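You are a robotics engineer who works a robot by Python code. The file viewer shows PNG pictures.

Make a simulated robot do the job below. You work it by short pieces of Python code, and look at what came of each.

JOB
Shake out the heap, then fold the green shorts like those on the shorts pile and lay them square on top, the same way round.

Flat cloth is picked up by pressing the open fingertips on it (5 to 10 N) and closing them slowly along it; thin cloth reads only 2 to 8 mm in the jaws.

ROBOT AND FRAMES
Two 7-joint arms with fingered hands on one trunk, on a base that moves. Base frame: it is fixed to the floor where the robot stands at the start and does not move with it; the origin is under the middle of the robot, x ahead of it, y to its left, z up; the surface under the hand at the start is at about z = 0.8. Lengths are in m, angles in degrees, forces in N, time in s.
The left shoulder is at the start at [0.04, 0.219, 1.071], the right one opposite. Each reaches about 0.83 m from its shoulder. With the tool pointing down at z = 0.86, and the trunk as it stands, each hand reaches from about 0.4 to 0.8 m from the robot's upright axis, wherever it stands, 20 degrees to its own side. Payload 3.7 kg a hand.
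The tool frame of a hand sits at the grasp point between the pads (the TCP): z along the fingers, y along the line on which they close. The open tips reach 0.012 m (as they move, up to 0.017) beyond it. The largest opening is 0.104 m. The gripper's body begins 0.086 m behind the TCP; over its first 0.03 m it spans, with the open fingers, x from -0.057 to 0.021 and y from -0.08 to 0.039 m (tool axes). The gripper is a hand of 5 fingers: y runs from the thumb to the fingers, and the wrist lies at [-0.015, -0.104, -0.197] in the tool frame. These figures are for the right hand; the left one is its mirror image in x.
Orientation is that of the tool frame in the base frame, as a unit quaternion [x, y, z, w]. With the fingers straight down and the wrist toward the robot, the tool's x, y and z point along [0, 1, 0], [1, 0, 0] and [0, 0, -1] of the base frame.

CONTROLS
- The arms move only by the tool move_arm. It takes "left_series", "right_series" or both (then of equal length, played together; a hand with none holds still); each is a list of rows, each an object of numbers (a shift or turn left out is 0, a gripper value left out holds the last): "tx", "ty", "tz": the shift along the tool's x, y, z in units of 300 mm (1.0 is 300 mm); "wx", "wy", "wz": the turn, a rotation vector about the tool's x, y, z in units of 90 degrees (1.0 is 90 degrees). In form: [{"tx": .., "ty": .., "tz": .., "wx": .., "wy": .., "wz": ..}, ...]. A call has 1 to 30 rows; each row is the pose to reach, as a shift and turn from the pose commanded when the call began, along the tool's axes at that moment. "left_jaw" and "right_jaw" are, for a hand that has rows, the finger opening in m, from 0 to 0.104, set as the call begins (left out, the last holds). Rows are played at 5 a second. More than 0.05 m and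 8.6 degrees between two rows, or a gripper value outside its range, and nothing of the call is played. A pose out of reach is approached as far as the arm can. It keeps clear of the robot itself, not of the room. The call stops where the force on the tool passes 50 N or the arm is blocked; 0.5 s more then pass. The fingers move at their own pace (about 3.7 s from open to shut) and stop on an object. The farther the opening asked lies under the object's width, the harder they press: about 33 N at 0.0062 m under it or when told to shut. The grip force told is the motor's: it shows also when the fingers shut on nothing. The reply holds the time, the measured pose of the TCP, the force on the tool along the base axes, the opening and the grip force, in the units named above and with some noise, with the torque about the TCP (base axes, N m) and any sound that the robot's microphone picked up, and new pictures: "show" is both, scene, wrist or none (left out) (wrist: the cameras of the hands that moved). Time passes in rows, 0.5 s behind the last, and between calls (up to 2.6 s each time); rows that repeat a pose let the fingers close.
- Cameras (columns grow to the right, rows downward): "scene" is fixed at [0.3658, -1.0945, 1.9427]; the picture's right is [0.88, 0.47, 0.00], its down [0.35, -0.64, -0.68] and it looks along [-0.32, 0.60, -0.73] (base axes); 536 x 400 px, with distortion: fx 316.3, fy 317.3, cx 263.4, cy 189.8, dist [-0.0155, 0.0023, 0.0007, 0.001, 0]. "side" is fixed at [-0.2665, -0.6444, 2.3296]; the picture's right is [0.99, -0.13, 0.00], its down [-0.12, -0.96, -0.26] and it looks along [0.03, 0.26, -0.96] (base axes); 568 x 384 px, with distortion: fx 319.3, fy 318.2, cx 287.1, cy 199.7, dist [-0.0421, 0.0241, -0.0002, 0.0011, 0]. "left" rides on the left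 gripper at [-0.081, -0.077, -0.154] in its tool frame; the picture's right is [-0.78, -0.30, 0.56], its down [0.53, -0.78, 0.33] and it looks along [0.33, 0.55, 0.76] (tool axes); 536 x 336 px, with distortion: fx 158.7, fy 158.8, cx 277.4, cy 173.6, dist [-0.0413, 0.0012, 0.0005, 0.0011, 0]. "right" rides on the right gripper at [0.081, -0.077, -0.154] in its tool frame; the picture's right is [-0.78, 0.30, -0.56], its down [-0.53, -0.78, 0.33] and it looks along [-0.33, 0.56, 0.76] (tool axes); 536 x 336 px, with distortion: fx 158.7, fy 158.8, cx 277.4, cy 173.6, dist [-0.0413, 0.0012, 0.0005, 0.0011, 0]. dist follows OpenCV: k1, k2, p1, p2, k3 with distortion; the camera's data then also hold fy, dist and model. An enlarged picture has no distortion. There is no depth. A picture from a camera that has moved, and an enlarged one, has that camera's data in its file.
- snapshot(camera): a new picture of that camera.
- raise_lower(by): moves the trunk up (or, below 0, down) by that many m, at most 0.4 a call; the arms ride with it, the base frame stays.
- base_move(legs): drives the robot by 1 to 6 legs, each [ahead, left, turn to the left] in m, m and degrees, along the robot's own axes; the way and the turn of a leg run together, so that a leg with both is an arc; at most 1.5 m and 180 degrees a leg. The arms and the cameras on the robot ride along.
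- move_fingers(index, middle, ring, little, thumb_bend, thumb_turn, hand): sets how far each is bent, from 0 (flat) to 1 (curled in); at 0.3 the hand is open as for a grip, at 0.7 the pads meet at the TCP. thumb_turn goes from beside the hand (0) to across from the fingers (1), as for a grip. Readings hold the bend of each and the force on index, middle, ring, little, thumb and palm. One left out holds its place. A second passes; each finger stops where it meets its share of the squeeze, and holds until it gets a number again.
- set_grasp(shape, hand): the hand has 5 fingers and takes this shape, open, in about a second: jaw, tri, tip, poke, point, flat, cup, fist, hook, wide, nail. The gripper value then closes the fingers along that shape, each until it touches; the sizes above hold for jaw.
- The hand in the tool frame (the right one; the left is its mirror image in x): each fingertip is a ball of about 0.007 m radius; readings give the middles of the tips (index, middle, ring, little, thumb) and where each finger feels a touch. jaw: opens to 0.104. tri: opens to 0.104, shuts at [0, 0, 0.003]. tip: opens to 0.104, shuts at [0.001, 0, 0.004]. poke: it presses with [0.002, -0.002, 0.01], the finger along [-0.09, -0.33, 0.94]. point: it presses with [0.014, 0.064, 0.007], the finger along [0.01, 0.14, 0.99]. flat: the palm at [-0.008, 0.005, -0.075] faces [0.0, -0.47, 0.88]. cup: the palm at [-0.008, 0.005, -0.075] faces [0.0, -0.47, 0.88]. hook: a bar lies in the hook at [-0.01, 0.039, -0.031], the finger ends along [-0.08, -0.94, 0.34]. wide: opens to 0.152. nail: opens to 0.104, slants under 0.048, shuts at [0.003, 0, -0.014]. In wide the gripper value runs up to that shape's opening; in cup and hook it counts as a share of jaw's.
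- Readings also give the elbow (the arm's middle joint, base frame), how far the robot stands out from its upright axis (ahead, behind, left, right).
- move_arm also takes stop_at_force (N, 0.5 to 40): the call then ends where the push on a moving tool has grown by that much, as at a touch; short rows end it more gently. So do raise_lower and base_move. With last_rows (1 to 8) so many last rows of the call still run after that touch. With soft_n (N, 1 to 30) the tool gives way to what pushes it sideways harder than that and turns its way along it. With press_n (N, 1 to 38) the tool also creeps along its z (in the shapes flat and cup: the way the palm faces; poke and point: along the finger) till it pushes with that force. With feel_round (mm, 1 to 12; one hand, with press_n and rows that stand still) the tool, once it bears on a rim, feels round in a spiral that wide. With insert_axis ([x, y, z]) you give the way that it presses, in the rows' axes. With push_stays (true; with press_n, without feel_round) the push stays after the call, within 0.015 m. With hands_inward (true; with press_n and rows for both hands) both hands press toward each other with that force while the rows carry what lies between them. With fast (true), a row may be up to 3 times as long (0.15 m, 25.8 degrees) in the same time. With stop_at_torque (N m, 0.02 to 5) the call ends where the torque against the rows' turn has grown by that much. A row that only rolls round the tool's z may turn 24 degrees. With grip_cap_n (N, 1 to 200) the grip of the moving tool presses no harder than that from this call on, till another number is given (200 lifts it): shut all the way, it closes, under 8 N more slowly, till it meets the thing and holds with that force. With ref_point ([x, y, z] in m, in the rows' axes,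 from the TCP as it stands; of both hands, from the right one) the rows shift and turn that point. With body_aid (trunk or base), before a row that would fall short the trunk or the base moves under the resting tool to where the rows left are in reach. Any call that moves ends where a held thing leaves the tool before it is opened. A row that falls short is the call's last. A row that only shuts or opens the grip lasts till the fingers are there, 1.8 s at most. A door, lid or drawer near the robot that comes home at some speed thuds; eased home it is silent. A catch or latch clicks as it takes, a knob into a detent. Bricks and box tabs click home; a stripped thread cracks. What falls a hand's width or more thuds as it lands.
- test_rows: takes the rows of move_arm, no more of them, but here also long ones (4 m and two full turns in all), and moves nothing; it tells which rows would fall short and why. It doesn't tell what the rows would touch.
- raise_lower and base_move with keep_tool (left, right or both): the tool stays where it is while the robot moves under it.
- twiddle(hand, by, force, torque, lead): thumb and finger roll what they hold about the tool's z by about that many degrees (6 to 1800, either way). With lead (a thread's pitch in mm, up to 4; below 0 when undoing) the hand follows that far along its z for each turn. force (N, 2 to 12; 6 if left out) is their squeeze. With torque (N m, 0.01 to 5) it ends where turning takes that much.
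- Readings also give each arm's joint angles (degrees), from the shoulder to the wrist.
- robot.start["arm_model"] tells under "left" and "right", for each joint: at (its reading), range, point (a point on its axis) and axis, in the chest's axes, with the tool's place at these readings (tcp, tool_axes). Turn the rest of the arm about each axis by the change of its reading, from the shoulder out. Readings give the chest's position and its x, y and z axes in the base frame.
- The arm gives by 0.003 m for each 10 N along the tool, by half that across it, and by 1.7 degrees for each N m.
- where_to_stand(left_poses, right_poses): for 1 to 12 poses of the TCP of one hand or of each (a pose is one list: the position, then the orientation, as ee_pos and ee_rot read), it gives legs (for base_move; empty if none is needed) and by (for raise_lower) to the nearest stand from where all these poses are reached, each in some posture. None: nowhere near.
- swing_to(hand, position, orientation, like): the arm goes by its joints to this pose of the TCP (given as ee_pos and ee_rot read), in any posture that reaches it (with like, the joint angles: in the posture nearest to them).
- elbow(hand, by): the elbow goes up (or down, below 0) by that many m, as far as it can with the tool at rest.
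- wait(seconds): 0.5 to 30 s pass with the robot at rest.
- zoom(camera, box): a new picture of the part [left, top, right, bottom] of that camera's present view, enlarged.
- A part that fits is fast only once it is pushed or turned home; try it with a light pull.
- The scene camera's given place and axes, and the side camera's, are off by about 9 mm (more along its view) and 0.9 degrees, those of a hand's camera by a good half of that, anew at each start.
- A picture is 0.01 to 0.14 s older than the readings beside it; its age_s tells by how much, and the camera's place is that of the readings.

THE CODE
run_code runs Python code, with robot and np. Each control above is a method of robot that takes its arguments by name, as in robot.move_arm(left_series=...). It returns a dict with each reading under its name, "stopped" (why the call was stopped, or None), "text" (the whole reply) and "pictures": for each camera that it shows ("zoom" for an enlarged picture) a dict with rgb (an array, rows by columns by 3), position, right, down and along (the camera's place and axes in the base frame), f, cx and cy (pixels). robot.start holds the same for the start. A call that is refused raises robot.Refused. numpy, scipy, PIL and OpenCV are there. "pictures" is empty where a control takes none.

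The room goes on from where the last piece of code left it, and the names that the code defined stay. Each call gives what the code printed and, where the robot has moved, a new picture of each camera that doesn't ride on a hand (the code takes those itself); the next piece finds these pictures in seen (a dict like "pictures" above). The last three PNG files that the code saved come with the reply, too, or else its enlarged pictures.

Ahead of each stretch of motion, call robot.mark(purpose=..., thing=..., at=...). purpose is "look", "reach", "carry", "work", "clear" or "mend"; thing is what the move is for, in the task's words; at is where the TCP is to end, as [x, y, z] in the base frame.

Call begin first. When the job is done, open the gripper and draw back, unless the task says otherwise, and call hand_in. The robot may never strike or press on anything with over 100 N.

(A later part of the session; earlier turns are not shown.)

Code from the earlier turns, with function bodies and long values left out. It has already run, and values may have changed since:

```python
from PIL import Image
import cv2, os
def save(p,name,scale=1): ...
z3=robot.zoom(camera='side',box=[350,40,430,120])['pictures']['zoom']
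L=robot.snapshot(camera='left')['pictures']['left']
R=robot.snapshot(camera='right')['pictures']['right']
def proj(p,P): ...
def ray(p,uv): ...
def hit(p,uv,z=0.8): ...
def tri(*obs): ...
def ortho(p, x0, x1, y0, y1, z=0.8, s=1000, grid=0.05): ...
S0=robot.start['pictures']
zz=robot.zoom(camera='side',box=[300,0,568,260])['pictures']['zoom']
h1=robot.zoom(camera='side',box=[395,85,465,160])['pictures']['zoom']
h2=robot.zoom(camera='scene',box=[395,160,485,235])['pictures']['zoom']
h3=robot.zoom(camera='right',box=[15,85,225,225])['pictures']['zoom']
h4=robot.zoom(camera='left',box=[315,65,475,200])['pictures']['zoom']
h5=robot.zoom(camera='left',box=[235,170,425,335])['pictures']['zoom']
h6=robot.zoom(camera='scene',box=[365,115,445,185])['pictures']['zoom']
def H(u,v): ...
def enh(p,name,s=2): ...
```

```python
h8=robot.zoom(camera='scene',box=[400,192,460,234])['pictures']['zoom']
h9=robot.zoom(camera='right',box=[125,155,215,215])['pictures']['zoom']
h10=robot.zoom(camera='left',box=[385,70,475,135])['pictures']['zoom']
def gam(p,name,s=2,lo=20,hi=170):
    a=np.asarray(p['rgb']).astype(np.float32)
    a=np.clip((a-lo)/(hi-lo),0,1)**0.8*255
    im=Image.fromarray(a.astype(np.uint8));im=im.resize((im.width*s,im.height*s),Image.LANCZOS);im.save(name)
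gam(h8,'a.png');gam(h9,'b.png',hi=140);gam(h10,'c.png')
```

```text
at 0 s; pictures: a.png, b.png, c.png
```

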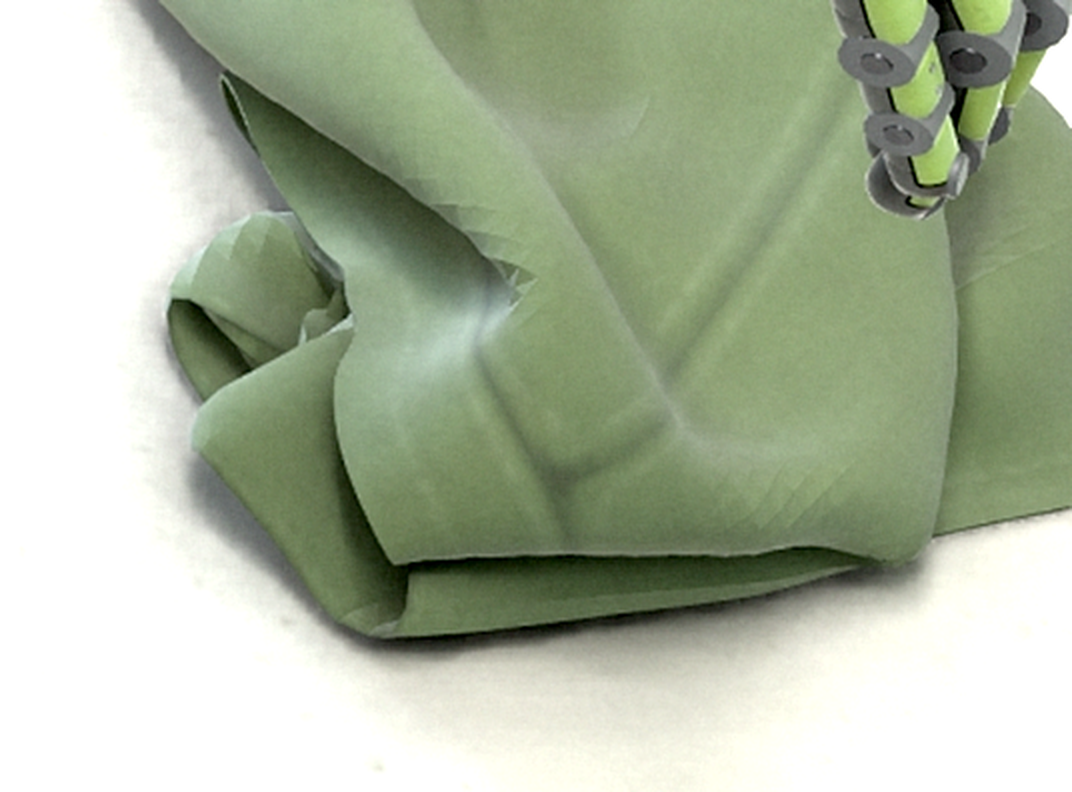

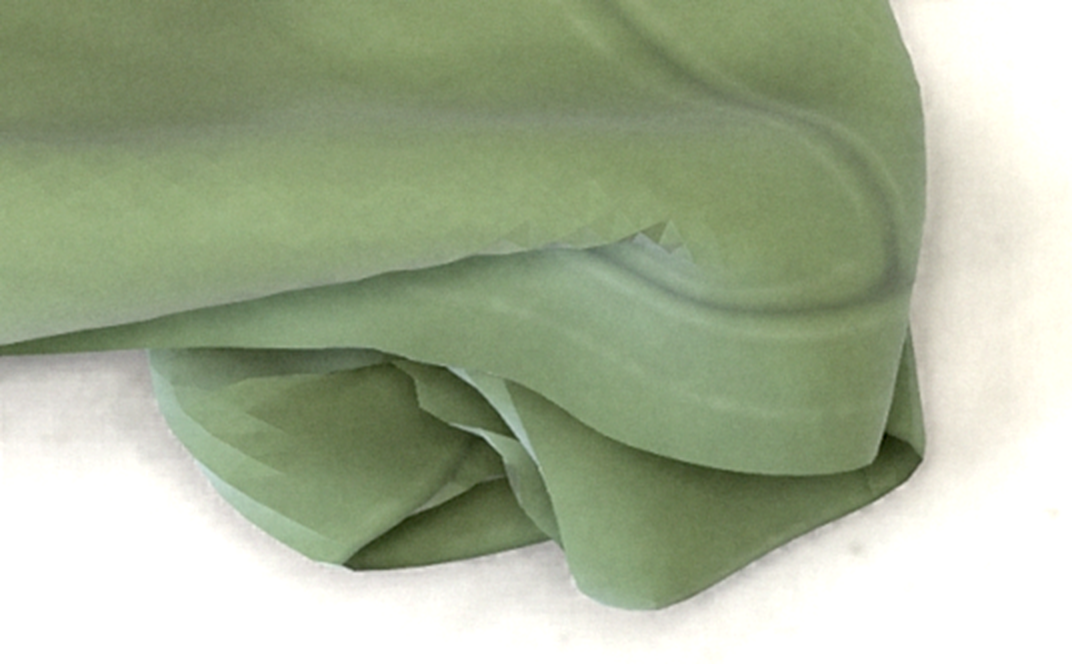

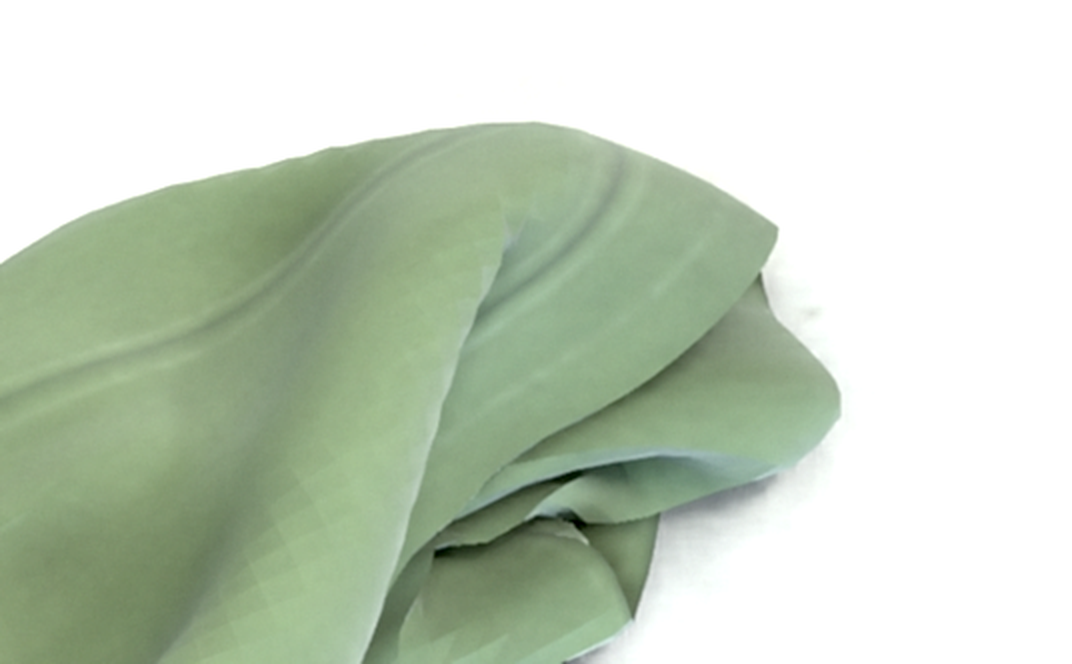

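```python
from scipy.spatial.transform import Rotation as Rot
from scipy.optimize import least_squares
TH=np.radians(19.0)
def Zm(cam,box):
    p=robot.zoom(camera=cam,box=[int(round(b)) for b in box])['pictures']['zoom'];p['cam']=cam;return p
def box_for(p,pts,m=4):
    uv=proj(p,np.array(pts));Hh,W=p['rgb'].shape[:2]
    return [max(0,uv[:,0].min()-m),max(0,uv[:,1].min()-m),min(W,uv[:,0].max()+m),min(Hh,uv[:,1].max()+m)]
def hp(p,c,half=0.1,s=1000,z=0.8):
    im=ortho(p,c[0]-half,c[0]+half,c[1]-half,c[1]+half,z=z,s=s,grid=0).astype(np.float32).mean(-1)
    a=cv2.GaussianBlur(im,(0,0),1.5);b=cv2.GaussianBlur(im,(0,0),6)
    return (a-b)/(b+5)
cams0={'scene':S0['scene'],'side':S0['side'],'left':L,'right':R}
cs=[(0.45,0.05),(0.62,-0.2),(0.82,-0.05),(0.72,0.33),(0.66,-0.38)]
rows=[];ZP={}
for c in cs:
    row=[]
    for n,p in cams0.items():
        pts=[[c[0]+i*0.1,c[1]+j*0.1,0.8] for i in(-1,1) for j in(-1,1)]
        b=box_for(p,pts)
        try:
            q=Zm(n,b);ZP[(c,n)]=q
            h=hp(q,c);row.append(np.clip(128+h*3000,0,255).astype(np.uint8)[:199,:199])
        except Exception as e:
            row.append(np.zeros((199,199),np.uint8))
    rows.append(np.hstack(row))
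Image.fromarray(np.vstack(rows)).save('a.png')
```

```text
at 0 s; pictures: a.png
```

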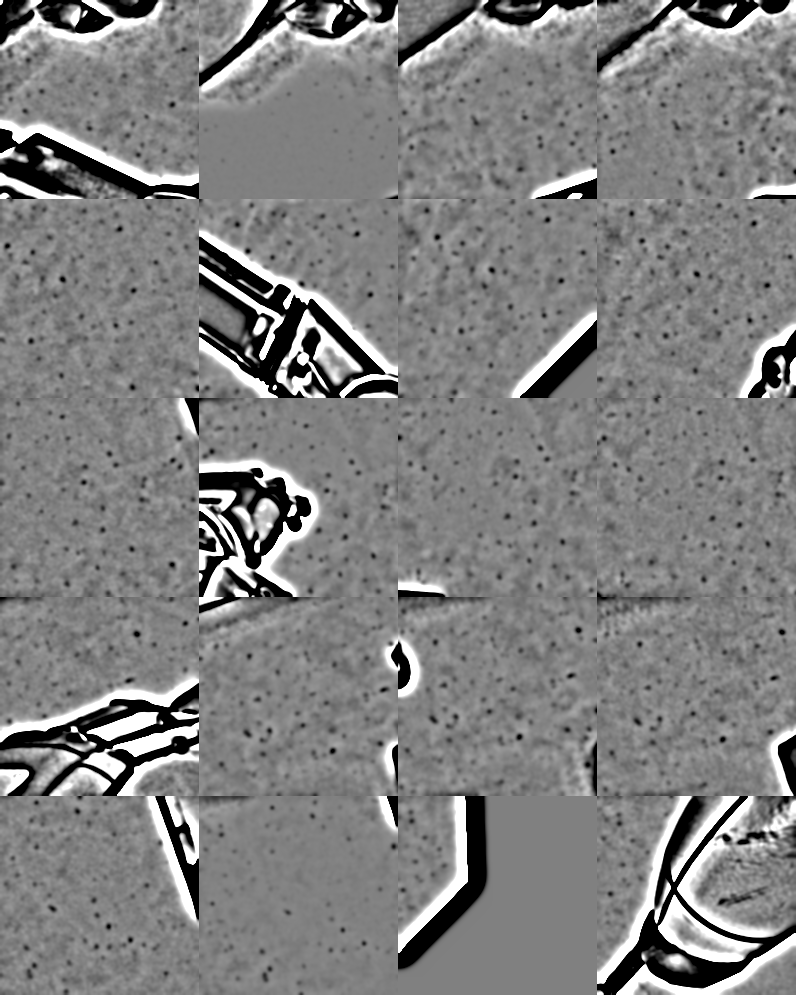

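```python
def hpm(p,c,half,z=0.8):
    im=ortho(p,c[0]-half,c[0]+half+1e-6,c[1]-half,c[1]+half+1e-6,z=z,s=1000,grid=0).astype(np.float32)
    g=im.mean(-1)
    bad=((g<110)|(im.max(-1)-im.min(-1)>28)).astype(np.uint8)
    bad=cv2.morphologyEx(bad,cv2.MORPH_OPEN,np.ones((5,5),np.uint8))
    bad=cv2.dilate(bad,np.ones((25,25),np.uint8))
    a=cv2.GaussianBlur(g,(0,0),1.5);b=cv2.GaussianBlur(g,(0,0),5)
    h=np.clip((a-b)/(b+5),-0.05,0.02);h[bad>0]=0
    return h,bad
u_=np.array([np.cos(TH),np.sin(TH)]);v_=np.array([-np.sin(TH),np.cos(TH)])
def zoom_at(n,p,c,half,z=0.8):
    pts=[[c[0]+i*half,c[1]+j*half,z] for i in(-1,1) for j in(-1,1)]
    b=box_for(p,pts)
    if b[2]-b[0]<12 or b[3]-b[1]<12: return None
    try: return Zm(n,b)
    except Exception as e: return None
matches=[]
for a in (0.42,0.53,0.64,0.75,0.85):
  for b in np.arange(-0.62,0.62,0.11):
    c=a*u_+b*v_
    Hs={}
    for n,p in cams0.items():
        q=zoom_at(n,p,c,0.09)
        if q is None: continue
        h,bad=hpm(q,c,0.09)
        if bad[50:130,50:130].mean()<0.35: Hs[n]=h
    ref=[n for n in('right','left','scene') if n in Hs]
    if len(Hs)<2 or not ref: continue
    ref=ref[0];T=Hs[ref][50:130,50:130]
    ob={ref:np.r_[c,0.8]}
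    for n,h in Hs.items():
        if n==ref: continue
        r=cv2.matchTemplate(h,T,cv2.TM_CCORR)/(np.sqrt(np.maximum(cv2.matchTemplate(h*h,np.ones_like(T),cv2.TM_CCORR),0.3*(T*T).sum()))*np.sqrt((T*T).sum())+1e-9)
        _,mx,_,(j,i)=cv2.minMaxLoc(r)
        if mx>0.5 and 0<i<r.shape[0]-1 and 0<j<r.shape[1]-1:
            di=0.5*(r[i-1,j]-r[i+1,j])/(r[i-1,j]-2*r[i,j]+r[i+1,j]);dj=0.5*(r[i,j-1]-r[i,j+1])/(r[i,j-1]-2*r[i,j]+r[i,j+1])
            ob[n]=np.r_[c[0]-(i+di-50)/1000,c[1]-(j+dj-50)/1000,0.8]
    if len(ob)>1:
        matches.append(ob);print(round(a,2),round(b,2),{n:((X-ob[ref])[:2]*1000).round(1).tolist() for n,X in ob.items()})
```

```text
0.42 -0.62 {'scene': [0.0, 0.0], 'side': [-2.9, -34.3]}
0.42 -0.51 {'scene': [0.0, 0.0], 'side': [-3.1, -35.9]}
0.42 -0.29 {'right': [0.0, 0.0], 'scene': [-5.0, 37.2], 'side': [-7.7, -4.6], 'left': [5.5, 4.1]}
0.42 -0.18 {'right': [0.0, 0.0], 'side': [-8.2, -6.2], 'left': [5.4, 3.0]}
0.42 -0.07 {'right': [0.0, 0.0], 'left': [4.5, 2.4]}
0.53 -0.62 {'scene': [0.0, 0.0], 'side': [-4.0, -34.9]}
0.53 -0.51 {'right': [0.0, 0.0], 'scene': [-5.5, 37.7], 'side': [-9.9, -0.6]}
0.53 -0.4 {'right': [0.0, 0.0], 'scene': [-5.4, 37.4], 'left': [4.0, 6.2]}
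0.53 -0.29 {'right': [0.0, 0.0], 'scene': [-5.1, 38.0], 'left': [4.1, 4.3]}
0.53 0.48 {'left': [0.0, 0.0], 'side': [-12.5, -15.1]}
0.64 -0.51 {'left': [0.0, 0.0], 'scene': [-7.7, 28.9]}
0.64 -0.4 {'right': [0.0, 0.0], 'scene': [-5.1, 38.5], 'side': [-11.1, -2.9], 'left': [2.8, 6.8]}
0.64 -0.29 {'right': [0.0, 0.0], 'scene': [-4.4, 39.6], 'left': [3.0, 5.7]}
0.75 -0.4 {'right': [0.0, 0.0], 'scene': [-5.2, 39.2], 'side': [-13.2, -3.1], 'left': [0.8, 7.3]}
0.75 -0.29 {'right': [0.0, 0.0], 'scene': [-4.1, 40.3], 'left': [1.8, 5.8]}
0.75 0.04 {'right': [0.0, 0.0], 'side': [-11.5, -8.2], 'left': [2.6, 4.4]}
0.75 0.15 {'right': [0.0, 0.0], 'side': [-11.8, -7.8], 'left': [2.4, 5.2]}
0.75 0.26 {'left': [0.0, 0.0], 'side': [-14.0, -13.9]}
0.85 -0.4 {'right': [0.0, 0.0], 'side': [-14.2, -3.1], 'left': [-0.4, 7.5]}
0.85 -0.29 {'right': [0.0, 0.0], 'scene': [-3.4, 41.8], 'left': [0.1, 6.1]}
0.85 -0.18 {'right': [0.0, 0.0], 'scene': [-2.5, 44.1], 'left': [0.6, 5.2]}
0.85 -0.07 {'right': [0.0, 0.0], 'scene': [-2.0, 47.4], 'left': [1.7, 4.9]}
0.85 0.04 {'right': [0.0, 0.0], 'side': [-12.0, -7.8], 'left': [1.5, 4.8]}
0.85 0.15 {'right': [0.0, 0.0], 'side': [-12.1, -7.3]}
at 0 s; pictures: 257_zoom.png, 258_zoom.png, 259_zoom.png
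```

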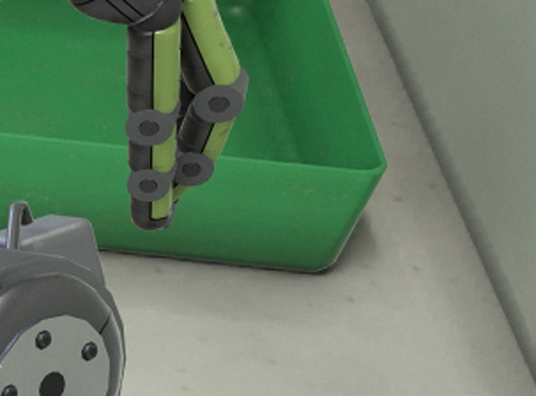

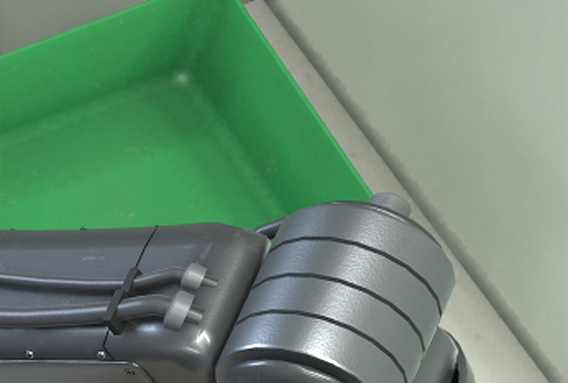

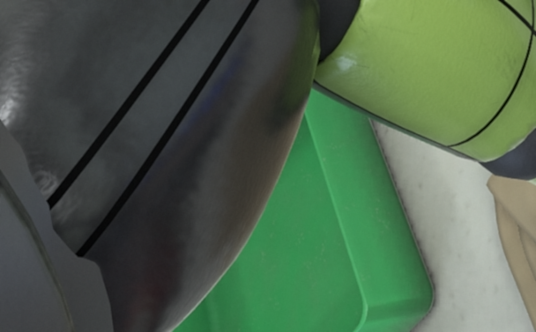

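```python
def tips(r,hand):
    Rm=Rot.from_quat(r[hand+'_ee_rot']).as_matrix()
    return np.array(r[hand+'_ee_pos'])+np.array(r[hand+'_fingertips'])@Rm.T
st=robot.start
TZ={}
ims=[]
for n in('scene','side'):
    row=[]
    for hand in('left','right'):
        T=tips(st,hand);c=T[[0,4]].mean(0)
        uv=proj(cams0[n],c)
        q=Zm(n,[uv[0]-30,uv[1]-22,uv[0]+30,uv[1]+22]);TZ[(n,hand)]=q
        im=np.ascontiguousarray(q['rgb']).astype(np.uint8).copy()
        for k,(u,v) in enumerate(proj(q,T)):
            cv2.circle(im,(int(round(u)),int(round(v))),3,(255,0,0),-1);cv2.putText(im,str(k),(int(u)+4,int(v)),0,0.4,(255,0,0))
        pad=np.zeros((400,570,3),np.uint8);pad[:im.shape[0],:im.shape[1]]=im[:400,:570];row.append(pad)
    ims.append(np.hstack(row))
Image.fromarray(np.vstack(ims)).save('a.png')
row=[]
for n in('left','right'):
    T=tips(st,n);uv=proj(cams0[n],T[[0,4]].mean(0))
    q=Zm(n,[uv[0]-100,uv[1]-70,uv[0]+100,uv[1]+70]);TZ[(n,n)]=q
    im=np.ascontiguousarray(q['rgb']).astype(np.uint8).copy()
    for k,(u,v) in enumerate(proj(q,T)):
        cv2.circle(im,(int(round(u)),int(round(v))),2,(255,0,0),-1);cv2.putText(im,str(k),(int(u)+4,int(v)),0,0.4,(255,0,0))
    row.append(im)
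Image.fromarray(np.hstack(row)).save('b.png')
```

```text
at 0 s; pictures: a.png, b.png
```

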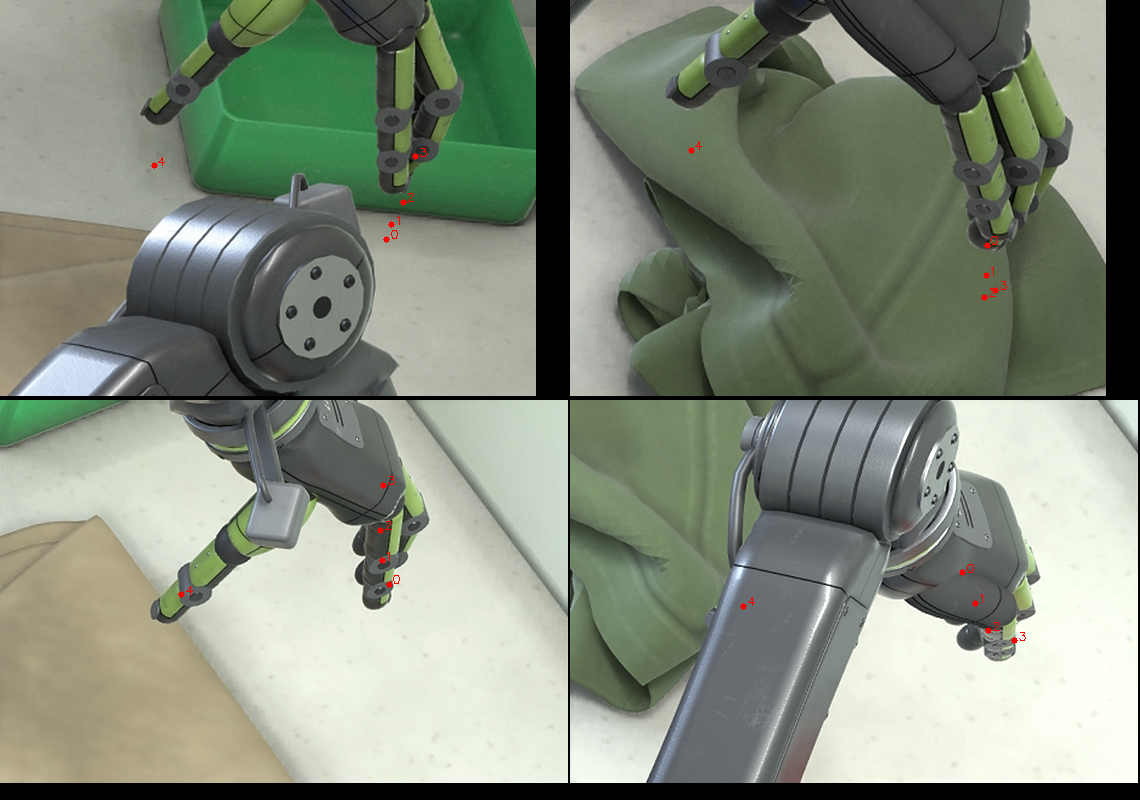

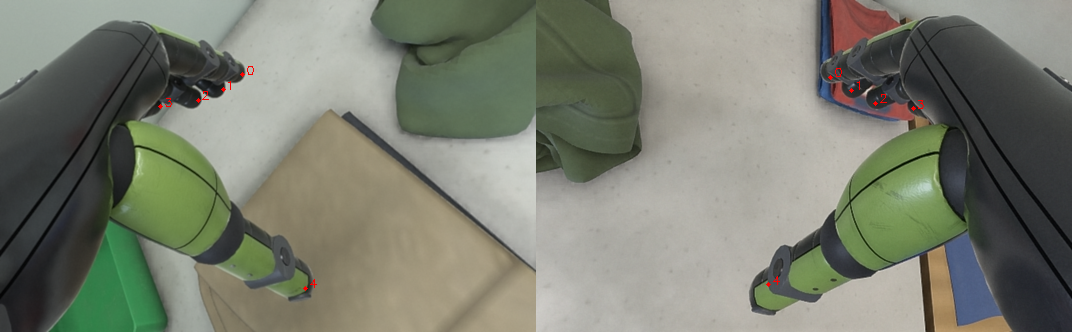

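```python
names=['scene','side','left','right']
def corr(p,d):
    B=np.array([p['right'],p['down'],p['along']]).T
    U,_,Vt=np.linalg.svd(B);B=U@Vt
    q=dict(p);q['position']=np.array(p['position'])+B@d[:3]
    B2=B@Rot.from_rotvec(d[3:6]).as_matrix()
    q['right'],q['down'],q['along']=B2.T
    return q
# observations
PL=[{n:(cams0[n],proj(cams0[n],X)) for n,X in ob.items()} for ob in matches]
PL0=[list(ob.values())[0][:2] for ob in matches]
TL=tips(st,'left');TR=tips(st,'right')
KN=[('scene',TZ[('scene','left')],(155,113),TL[4],'L'),('scene',TZ[('scene','left')],(393,182),TL[0],'L'),
    ('scene',TZ[('scene','right')],(112,97),TR[4],'R'),
    ('side',TZ[('side','left')],(163,212),TL[4],'L'),('side',TZ[('side','left')],(374,198),TL[0],'L'),
    ('side',TZ[('side','right')],(399,237),TR[2],'R'),
    ('left',TZ[('left','left')],(299,286),TL[4],None),('left',TZ[('left','left')],(234,72),TL[0],None),('left',TZ[('left','left')],(189,97),TL[2],None),
    ('right',TZ[('right','right')],(230,298),TR[4],None),('right',TZ[('right','right')],(297,72),TR[0],None),('right',TZ[('right','right')],(340,98),TR[2],None)]
FR=[[('side',h1,H(615,650)),('scene',h2,H(343,657)),('right',h3,H(955,520)),('left',h4,H(818,145))],
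    [('scene',h2,H(860,570)),('right',h3,H(882,168)),('left',h4,H(253,198))],
    [('side',z3,H(447,652)),('left',h5,H(828,347)),('scene',h6,H(272,586))],
    [('left',h5,H(555,602)),('scene',h6,H(234,314))],
    [('side',z3,H(297,228)),('left',h5,H(357,574)),('scene',h6,H(352,207))],
    [('side',z3,H(297,198)),('left',h5,H(329,569)),('scene',h6,H(371,191))],
    [('side',z3,H(420,676)),('left',h5,H(853,366)),('scene',h6,H(228,608))]]
FR0=[tri(*[(p,uv) for n,p,uv in f])[0] for f in FR]
def err(p,uv,X):
    d=(X-p['position'])@p['along']
    return (proj(p,X)-np.array(uv))*d/p['f']
def resid(x):
    D={n:x[6*i:6*i+6] for i,n in enumerate(names)};zt=x[24];off={'L':x[25:28],'R':x[28:31],None:np.zeros(3)}
    ho={'left':off['L'],'right':off['R'],'scene':0,'side':0}
    r=[]
    for n in names:
        s=1 if n in('scene','side') else 0.55
        r+=list(D[n][:3]/(np.array([0.006,0.006,0.012])*s))+list(D[n][3:]/(np.radians(0.6)*s))
    r+=[(zt-0.8)/0.01]+list(x[25:31]/0.0025)
    k=31
    for ob in PL:
        X=np.r_[x[k:k+2],zt];k+=2
        for n,(p,uv) in ob.items(): r+=list(err(corr(p,D[n]),uv,X-ho[n])/0.0006)
    for f in FR:
        X=x[k:k+3];k+=3
        for n,p,uv in f: r+=list(err(corr(p,D[n]),uv,X-ho[n])/0.0015)
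    for n,p,uv,X,o in KN: r+=list(err(corr(p,D[n]),uv,X+off[o])/0.0015)
    return np.array(r)
x0=np.r_[np.zeros(24),0.8,np.zeros(6),np.ravel(PL0),np.ravel(FR0)]
sol=least_squares(resid,x0,loss='soft_l1',x_scale=0.01)
x=sol.x;D={n:x[6*i:6*i+6] for i,n in enumerate(names)}
for n in names:print(n,(D[n][:3]*1000).round(1),np.degrees(D[n][3:]).round(2))
print('zt',x[24],'off',x[25:31].round(4),'rms',np.sqrt((sol.fun**2).mean()),np.abs(sol.fun).max())
print(x[-21:].reshape(-1,3).round(4));print(sol.fun[-24:].round(1))
```

```text
scene [ 1.4  1.7 -3.8] [-0.77 -0.16  0.58]
side [ 6.  -2.4  4.2] [0.3  0.05 0.25]
left [ 3.8  2.6 -1. ] [0.34 0.   0.24]
right [1.6 1.2 6.4] [ 0.13 -0.42  0.33]
zt 0.8007360984656405 off [ 0.0005 -0.0013  0.0004 -0.0021  0.0011 -0.0003] rms 0.4864156565554283 2.4641347717425983
[[ 0.5822 -0.0549  0.8277]
 [ 0.7742  0.1107  0.811 ]
 [ 0.3418  0.22    0.8211]
 [ 0.2797  0.3975  0.8256]
 [ 0.3103  0.5121  0.8233]
 [ 0.3155  0.5348  0.8199]
 [ 0.3291  0.2159  0.8045]]
[ 0.2 -0.8 -1.3  0.1  1.5 -1.5  0.7 -0.9 -0.5  0.1  0.2  1.1 -0.6 -0.9
  0.7  0.2  1.2  0.5  0.1 -2.  -0.9  1.1  0.6  1.4]
at 0 s; pictures: none, as the robot has not moved
```

```python
def cal(p,n=None):
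    n=n or p['cam'];q=corr(p,D[n]);q['cam']=n;return q
def Z(n,box): return cal(Zm(n,box))
def snap(n): return cal(robot.snapshot(camera=n)['pictures'][n],n)
def T2B(a,b,z=0.8):
    return np.array([a*np.cos(TH)-b*np.sin(TH),a*np.sin(TH)+b*np.cos(TH),z])
def B2T(X):
    X=np.asarray(X,float);return np.stack([X[...,0]*np.cos(TH)+X[...,1]*np.sin(TH),-X[...,0]*np.sin(TH)+X[...,1]*np.cos(TH),X[...,2]],-1)
def orthoT(p,a0,a1,b0,b1,z=0.8,s=1000,grid=0.05):
    q=dict(p)
    for k in('position','right','down','along'): q[k]=B2T(p[k])
    return ortho(q,a0,a1,b0,b1,z=z,s=s,grid=grid)
zzc=cal(zz,'side');Lc=cal(L,'left');Rc=cal(R,'right')
sc=Z('scene',[340,90,536,350])
Image.fromarray(orthoT(zzc,0.25,1.0,-0.8,0.8,s=800,grid=0.1)).save('a.png')
Image.fromarray(orthoT(sc,0.25,1.0,-0.8,0.8,s=800,grid=0.1)).save('b.png')
Image.fromarray(orthoT(cal(z3,'side'),0.3,0.72,0.05,0.5,z=0.823,s=2000,grid=0.05)).save('c.png')
```

```text
at 0 s; pictures: a.png, b.png, c.png
```

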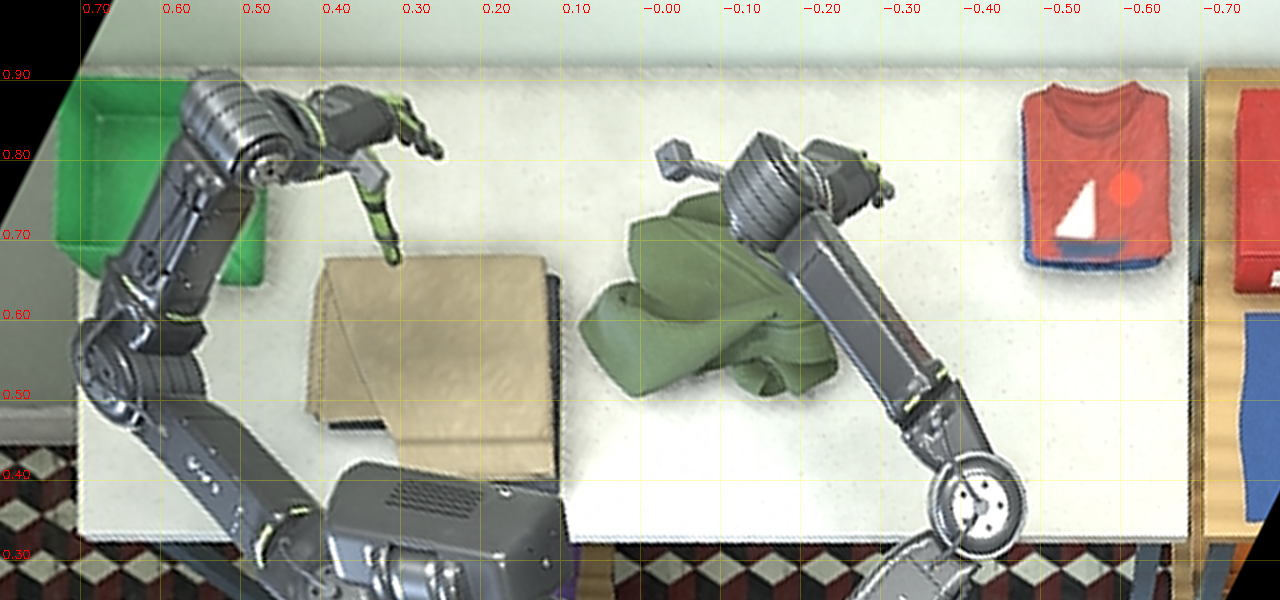

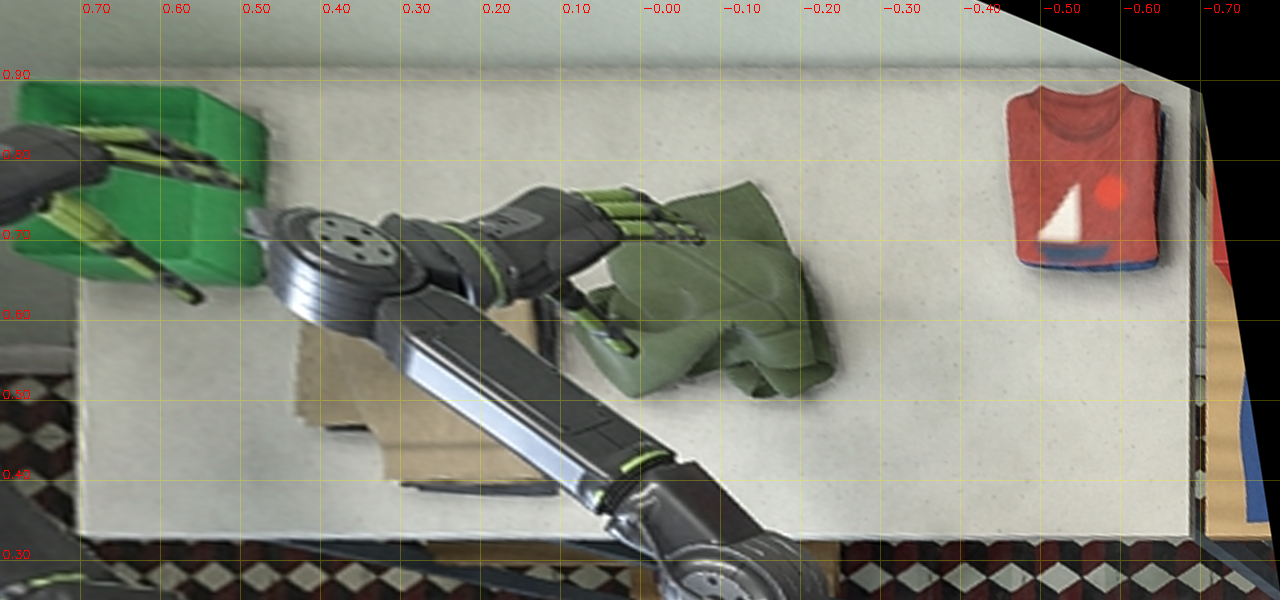

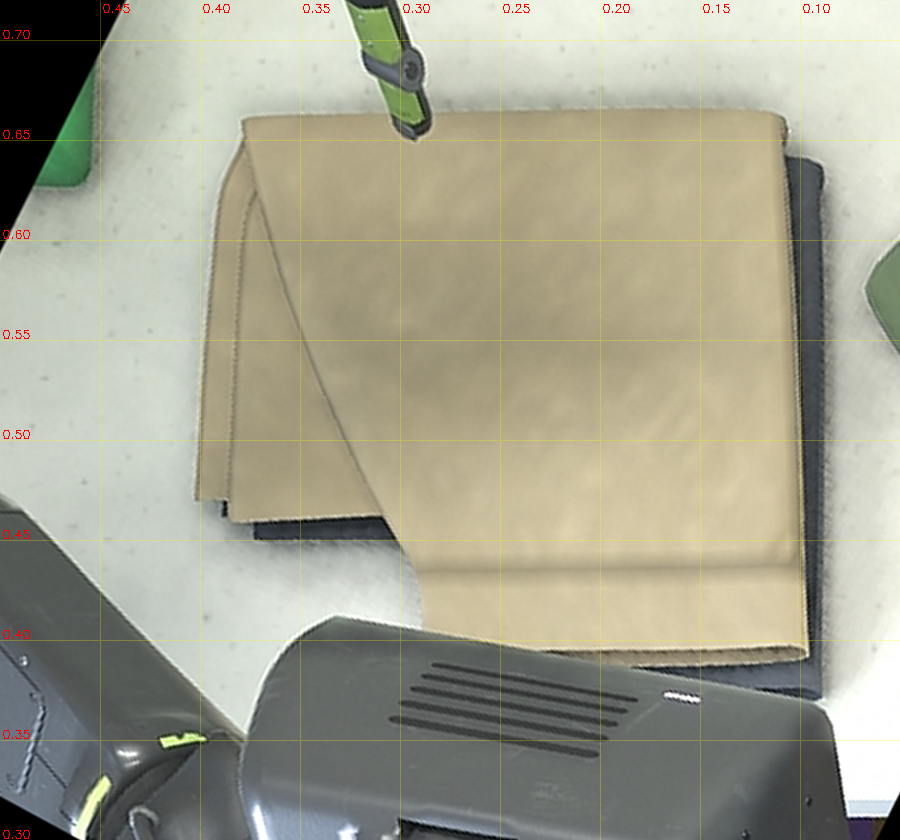

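```python
f1=Z('scene',[235,150,420,400]);f2=Z('side',[260,100,480,300])
save(f1,'a.png',2);save(f2,'b.png',2)
Image.fromarray(np.hstack([orthoT(cal(S0['scene'],'scene'),-0.6,0.6,-0.9,0.5,z=0.0,s=450,grid=0.1),orthoT(cal(S0['side'],'side'),-0.6,0.6,-0.9,0.5,z=0.0,s=450,grid=0.1)])).save('c.png')
```

```text
at 0 s; pictures: a.png, b.png, c.png
```

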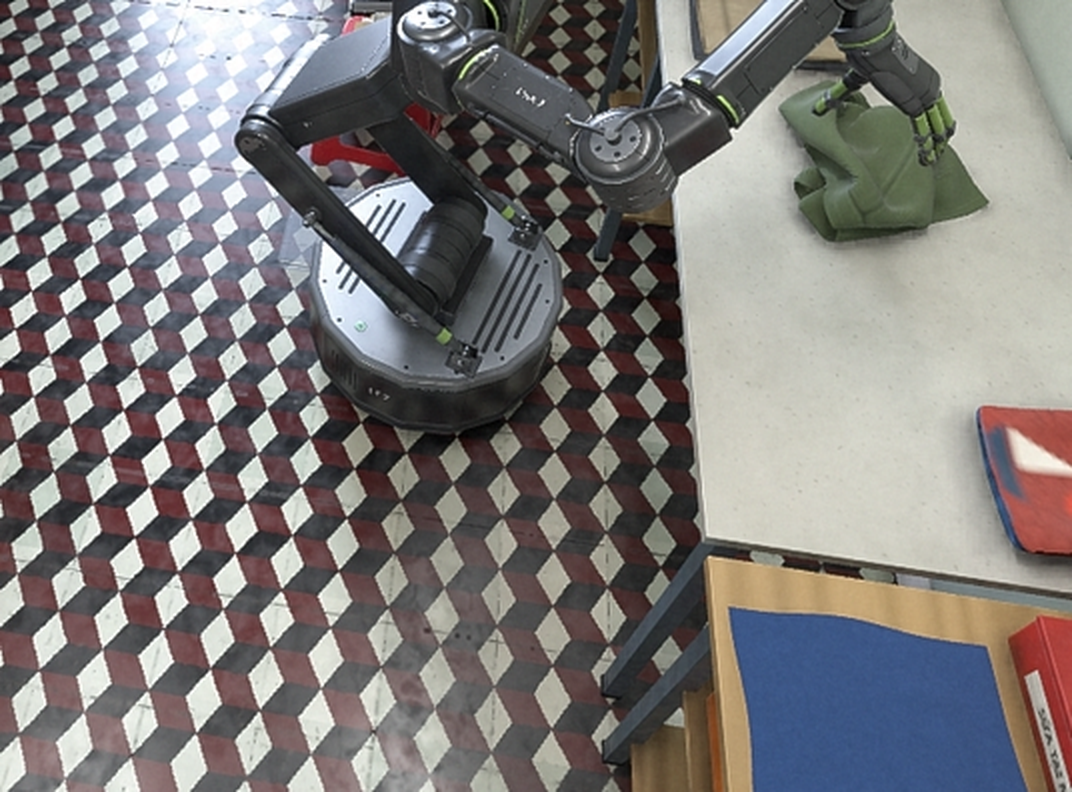

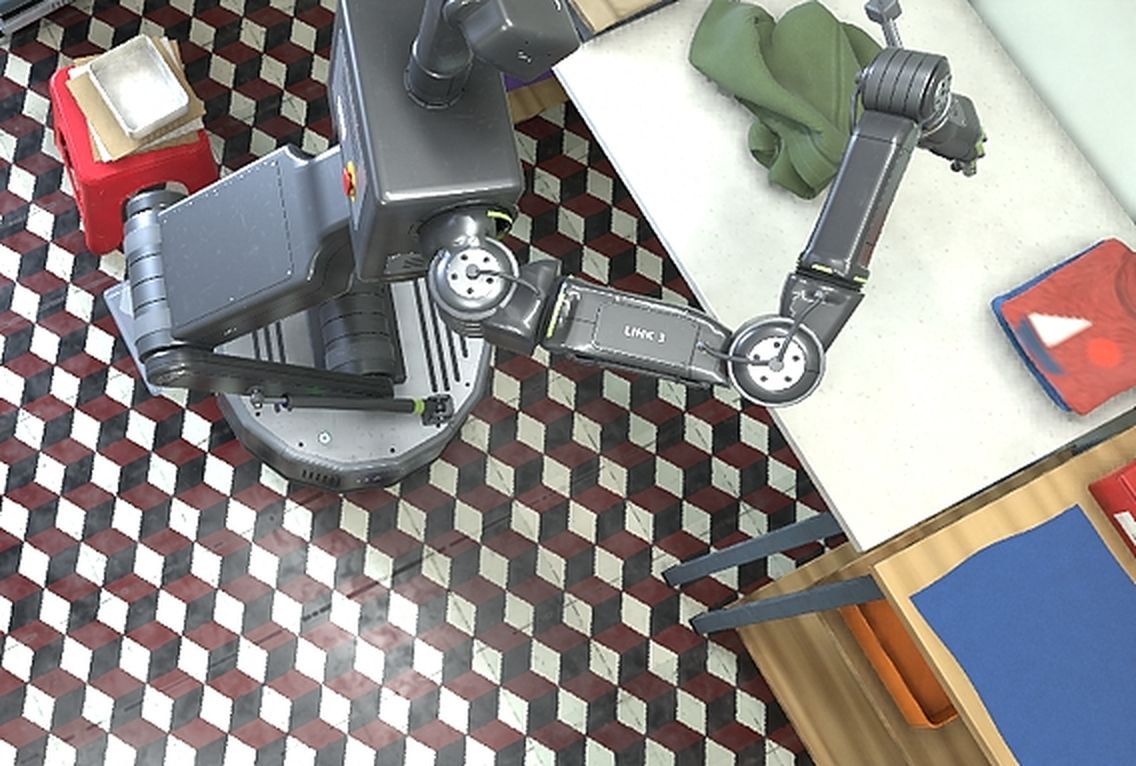

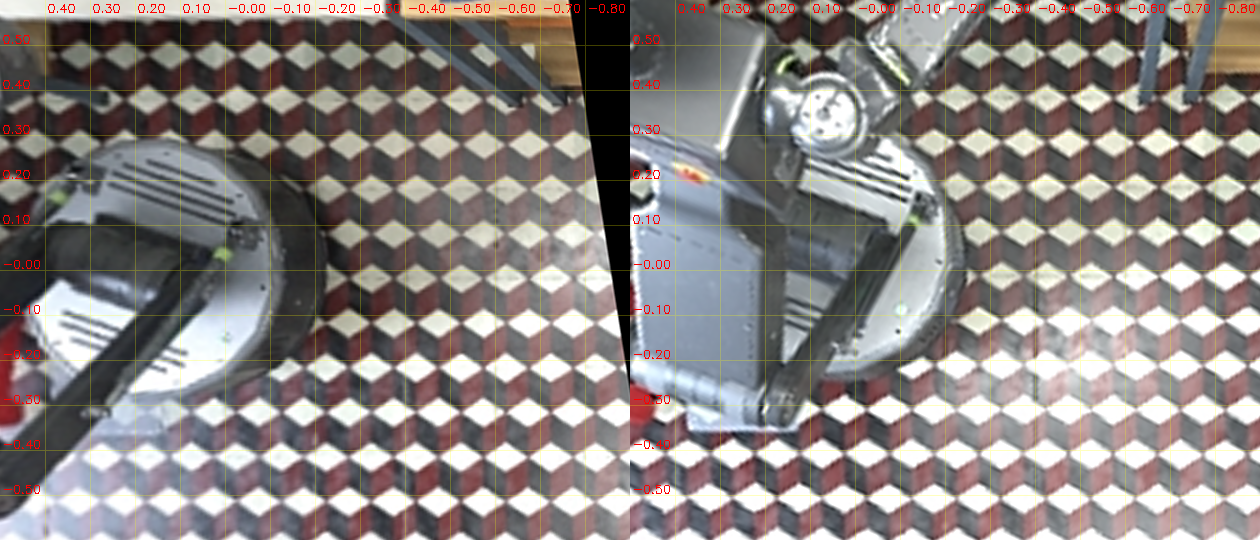

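```python
c8,c9,c10,c1=cal(h8,'scene'),cal(h9,'right'),cal(h10,'left'),cal(h1,'side')
c2,c3,c4=cal(h2,'scene'),cal(h3,'right'),cal(h4,'left')
def tt(name,*obs):
    X,r=tri(*[(p,H(*uv)) for p,uv in obs]);print(name,B2T(X).round(4),r);return X
C1=tt('C1',(c8,(392,565)),(c9,(877,462)),(c10,(778,229)),(c1,(615,650)))
tt('T junction',(c8,(560,485)),(c9,(893,288)),(c10,(622,160)),(c1,(685,585)))
tt('ridge crease',(c8,(528,285)),(c9,(670,228)),(c1,(640,508)))
tt('lower fold tip',(c8,(378,635)),(c9,(921,462)),(c1,(620,675)))
tt('lower lobe',(c8,(195,430)),(c9,(625,608)),(c10,(842,405)),(c1,(498,622)))
tt('sharp',(c8,(222,72)),(c1,(410,405)))
tt('loop',(c8,(170,300)),(c9,(345,565)),(c10,(633,620)),(c1,(455,550)))
def curve(pa,A,pb,Bs):
    Bs=np.array([H(*b) for b in Bs]);t=np.linspace(0,len(Bs)-1,200)
    Bi=np.stack([np.interp(t,range(len(Bs)),Bs[:,k]) for k in(0,1)],1)
    for a in A:
        o=[tri((pa,H(*a)),(pb,tuple(b))) for b in Bi];e=np.array([x[1][0] for x in o]);i=e.argmin()
        print('  ',a,B2T(o[i][0]).round(4),e[i],(Bi[i]*2).round())
print('waist edge');curve(c9,[(780,474),(680,460),(600,430),(520,385),(400,352)],c10,[(778,229),(755,280),(700,340),(640,385),(560,430),(500,470),(440,530),(400,570)])
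print('groove');curve(c9,[(820,308),(740,305),(660,285),(600,252)],c10,[(622,160),(605,200),(570,235),(520,275),(480,305)])
print('seam');curve(c8,[(610,465),(660,420),(680,360),(750,250)],c9,[(893,288),(890,230),(860,165),(810,125),(740,100),(670,55),(600,0)])
print('side edge');curve(c8,[(480,556),(570,553),(680,554),(800,548)],c9,[(877,462),(895,385),(910,320),(918,260),(926,180),(920,90),(890,0)])
```

```text
C1 [ 0.5333 -0.2414  0.8258] [0.0017 0.0014 0.0036 0.0019]
T junction [ 0.5642 -0.2324  0.852 ] [0.0021 0.0028 0.0076 0.0043]
ridge crease [ 0.5581 -0.1911  0.8761] [0.0005 0.0023 0.0019]
lower fold tip [ 0.5373 -0.252   0.8119] [0.0026 0.002  0.0019]
lower lobe [ 0.4955 -0.2026  0.8228] [0.0008 0.002  0.0027 0.0045]
sharp [ 0.5231 -0.0726  0.8164] [0.0001 0.0001]
loop [ 0.4996 -0.154   0.8139] [0.0009 0.0024 0.0013 0.0008]
waist edge
   (780, 474) [ 0.5253 -0.2237  0.8388] 0.0 [769. 248.]
   (680, 460) [ 0.5202 -0.2051  0.8606] 0.0 [768. 250.]
   (600, 430) [ 0.5319 -0.1902  0.8239] 0.0 [592. 411.]
   (520, 385) [ 0.5442 -0.1732  0.8008] 0.0 [455. 514.]
   (400, 352) [ 0.5432 -0.1523  0.8108] 0.0011 [408. 561.]
groove
   (820, 308) [ 0.5724 -0.2251  0.8063] 0.0 [488. 298.]
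   (740, 305) [ 0.5495 -0.2075  0.8707] 0.0 [615. 175.]
   (660, 285) [ 0.5443 -0.1939  0.8899] 0.0 [621. 161.]
   (600, 252) [ 0.5563 -0.1822  0.8607] 0.0012 [483. 302.]
seam
   (610, 465) [ 0.5753 -0.231   0.8597] 0.0 [890. 230.]
   (660, 420) [ 0.5863 -0.2206  0.8663] 0.0 [854. 160.]
   (680, 360) [ 0.6018 -0.1898  0.8541] 0.0 [703.  76.]
   (750, 250) [ 0.6086 -0.1707  0.8747] 0.0051 [602.   1.]
side edge
   (480, 556) [ 0.553  -0.2418  0.8329] 0.0 [898. 371.]
   (570, 553) [ 0.5727 -0.2406  0.8365] 0.0001 [914. 284.]
   (680, 554) [ 0.5986 -0.2374  0.8372] 0.0001 [925. 176.]
   (800, 548) [ 0.6303 -0.2275  0.8328] 0.0 [907.  51.]
at 0 s; pictures: none, as the robot has not moved
```

```python
from scipy.spatial.transform import Slerp, RotationSpline
from scipy.interpolate import PchipInterpolator, CubicSpline
RTB=Rot.from_euler('z',TH).as_matrix()
R0=np.array([[0,1,0],[1,0,0],[0,0,-1.]]).T
def Rt(yaw=0,pitch=0,roll=0,spin=0):
    e=lambda ax,d:Rot.from_euler(ax,d,degrees=True).as_matrix()
    return e('z',yaw)@e('y',-pitch)@e('x',roll)@R0@e('z',spin)
last=dict(robot.start)
def upd(r):
    global last
    last={**last,**{k:v for k,v in r.items() if k!='pictures'}};return r
def pose(hand,r=None):
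    r=r or last
    return RTB.T@np.array(r[hand+'_ee_pos']),RTB.T@Rot.from_quat(r[hand+'_ee_rot']).as_matrix()
def stand(r=None):
    r=r or last;x,y,h=r['robot x, y, heading'];p=B2T([x,y,0]);return p[0],p[1],h-np.degrees(TH)
def status(r=None):
    r=r or last
    print('t',r['time'],'stopped',r.get('stopped'),'stand',np.round(stand(r),3),'chest z',r['chest position'][2])
    for h in('left','right'):
        p,Rm=pose(h,r)
        print(' ',h,p.round(4),'z',Rm[:,2].round(2),'y',Rm[:,1].round(2),'F',(RTB.T@np.array(r[h+'_force'])).round(1),'w',r[h+'_grip_width'],'g',r[h+'_gripper_force'],'ff',r.get(h+'_finger forces'),'elbow',B2T(r[h+'_elbow']).round(2),'q',r[h+'_joint angles'])
def curve_fn(start,wps):
    P=np.array([start[0]]+[w[0] for w in wps],float);Rs=Rot.from_matrix([start[1]]+[w[1] for w in wps])
    d=np.maximum(np.linalg.norm(np.diff(P,axis=0),axis=1)/0.05,np.degrees((Rs[:-1].inv()*Rs[1:]).magnitude())/8.6)+1e-3
    s=np.r_[0,np.cumsum(d)];tot=s[-1];s=s/tot
    fp=PchipInterpolator(s,P);fr=Slerp(s,Rs)
    return (lambda t:(fp(t),fr(t).as_matrix())),tot
def ease(n,k=0.22):
    t=(np.arange(n*20)+0.5)/(n*20);v=np.minimum(1,np.minimum(t,1-t)/k+0.15);c=np.cumsum(v);return np.clip(c[19::20]/c[-1],0,1)
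def steps(start,ps):
    ps=[start]+list(ps)
    return max(np.linalg.norm(b[0]-a[0]) for a,b in zip(ps,ps[1:])),max(np.degrees(Rot.from_matrix(a[1].T@b[1]).magnitude()) for a,b in zip(ps,ps[1:]))
def plan(left=None,right=None,step=0.042,ang=7.8,n=None):
    W={h:w for h,w in(('left',left),('right',right)) if w}
    F={h:curve_fn(pose(h),w)[0] for h,w in W.items()}
    for m in ([n] if n else range(1,200)):
        out={h:[F[h](t) for t in ease(m)] for h in W}
        if all(steps(pose(h),o)[0]<=step and steps(pose(h),o)[1]<=ang for h,o in out.items()): break
    return out
def torows(hand,ps,start=None):
    p0,Rm=start or pose(hand);rows=[]
    for p,Rr in ps:
        t=Rm.T@(np.array(p)-p0)/0.3;w=Rot.from_matrix(Rm.T@Rr).as_rotvec()/(np.pi/2)
        rows.append(dict(tx=float(t[0]),ty=float(t[1]),tz=float(t[2]),wx=float(w[0]),wy=float(w[1]),wz=float(w[2])))
    return rows
def test(pl):
    r=robot.test_rows(**{h+'_series':torows(h,ps) for h,ps in pl.items()});print(r['text']);return r
def play(pl,quiet=False,**kw):
    r=upd(robot.move_arm(**{h+'_series':torows(h,ps) for h,ps in pl.items()},**kw))
    if not quiet:
        print('rows',len(list(pl.values())[0]));status()
        extra=[l for l in r['text'].split('\n') if not any(l.startswith(k) for k in('left_','right_','time','trunk','robot x','stands','chest'))]
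        if extra:print(extra)
    return r
def mark(purpose,thing,p): robot.mark(purpose=purpose,thing=thing,at=[round(float(v),4) for v in RTB@np.array(p,float)])
def leg_to(a,b,psi):
    a0,b0,h=stand();th=np.radians(psi-h);c,s=np.cos(np.radians(h)),np.sin(np.radians(h))
    d=np.array([c*(a-a0)+s*(b-b0),-s*(a-a0)+c*(b-b0)])
    if abs(th)>1e-3:
        V=np.array([[np.sin(th),-(1-np.cos(th))],[1-np.cos(th),np.sin(th)]])/th;d=np.linalg.solve(V,d)
    return [round(float(d[0]),4),round(float(d[1]),4),round(float(psi-h),2)]
status()
lg=leg_to(-0.03,-0.225,0);print(lg)
mark('reach','green shorts',(0.52,-0.35,1.083))
r=upd(robot.base_move(legs=[lg]));status();print(r['text'])
```

```text
t 0.0 stopped None stand [-0.00e+00 -2.00e-03 -1.89e+01] chest z 1.0702
  left [0.5389 0.1453 1.0643] z [-0.01 -0.   -1.  ] y [ 0.94 -0.33 -0.01] F [0. 0. 0.] w 0.1036 g 0.1 ff [0.0, 0.0, 0.0, 0.1, 0.0, 0.0] elbow [0.34 0.41 1.09] q [94.7, 64.6, -56.8, 109.0, 79.0, -97.8, 39.9]
  right [ 0.4799 -0.2963  1.0833] z [-0.01 -0.   -1.  ] y [ 0.94 -0.33 -0.01] F [0. 0. 0.] w 0.1036 g 0.2 ff [0.0, 0.0, 0.1, 0.0, 0.0, 0.0] elbow [ 0.18 -0.45  1.15] q [104.0, 30.3, -69.9, 89.0, -110.1, 97.6, -126.1]
[0.0072, -0.2256, 18.9]
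t 2.3 stopped None stand [-0.028 -0.222 -0.2  ] chest z 1.0702
  left [0.4326 0.0874 1.064 ] z [-0.01 -0.01 -1.  ] y [ 1.   -0.01 -0.01] F [0.2 0.  0. ] w 0.1036 g 0.0 ff [0.1, 0.0, 0.1, 0.0, 0.0, 0.0] elbow [0.16 0.27 1.09] q [94.7, 64.6, -56.8, 109.0, 79.1, -97.8, 39.9]
  right [ 0.5195 -0.3503  1.0831] z [-0.01 -0.01 -1.  ] y [ 1.   -0.01 -0.01] F [ 0.5 -0.1 -0.2] w 0.1036 g 0.1 ff [0.0, 0.1, 0.0, 0.1, 0.0, 0.0] elbow [ 0.28 -0.59  1.15] q [104.0, 30.3, -69.9, 89.0, -110.1, 97.6, -126.1]
time: 2.3
left_ee_pos: [0.3806, 0.2235, 1.064]
left_ee_rot: [0.583, 0.813, -0.007, -0.001]
left_force: [0.2, 0.1, 0.0]
left_torque: [-0.02, 0.02, 0.0]
left_grip_width: 0.1036
left_gripper_force: 0.0
left_shape: jaw
left_bend: [0.3, 0.3, 0.3, 0.3, 0.3, 0.97]
left_finger forces: [0.1, 0.0, 0.1, 0.0, 0.0, 0.0]
left_fingertips: [[-0.0061, 0.0581, 0.0024], [0.0107, 0.0588, 0.0039], [0.0281, 0.0608, 0.0002], [0.0424, 0.0577, -0.0185], [0.0004, -0.0594, 0.0023]]
left_joint angles: [94.7, 64.6, -56.8, 109.0, 79.1, -97.8, 39.9]
left_elbow: [0.0631, 0.312, 1.0941]
right_ee_pos: [0.6052, -0.1621, 1.0831]
right_ee_rot: [0.584, 0.812, -0.004, 0.001]
right_force: [0.5, 0.1, -0.2]
right_torque: [-0.01, 0.05, 0.01]
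right_grip_width: 0.1036
right_gripper_force: 0.1
right_shape: jaw
right_bend: [0.3, 0.3, 0.3, 0.3, 0.3, 0.97]
right_finger forces: [0.0, 0.1, 0.0, 0.1, 0.0, 0.0]
right_fingertips: [[0.0055, 0.0574, 0.0031], [-0.0115, 0.0593, 0.0036], [-0.0285, 0.0589, -0.0005], [-0.0427, 0.057, -0.0188], [0.0004, -0.0582, 0.0018]]
right_joint angles: [104.0, 30.3, -69.9, 89.0, -110.1, 97.6, -126.1]
right_elbow: [0.4582, -0.464, 1.1461]
trunk travel left (down, up): [-0.308, 0.163]
robot x, y, heading: [0.0458, -0.2189, 18.8]
stands out: [0.62, 0.39, 0.58, 0.44]
chest position: [0.0457, -0.22, 1.0702]
chest axes: [[0.9466, 0.3224, -0.0018], [-0.3224, 0.9466, -0.0007], [0.0015, 0.0013, 1.0]]
at 2 s; pictures: scene, side
```

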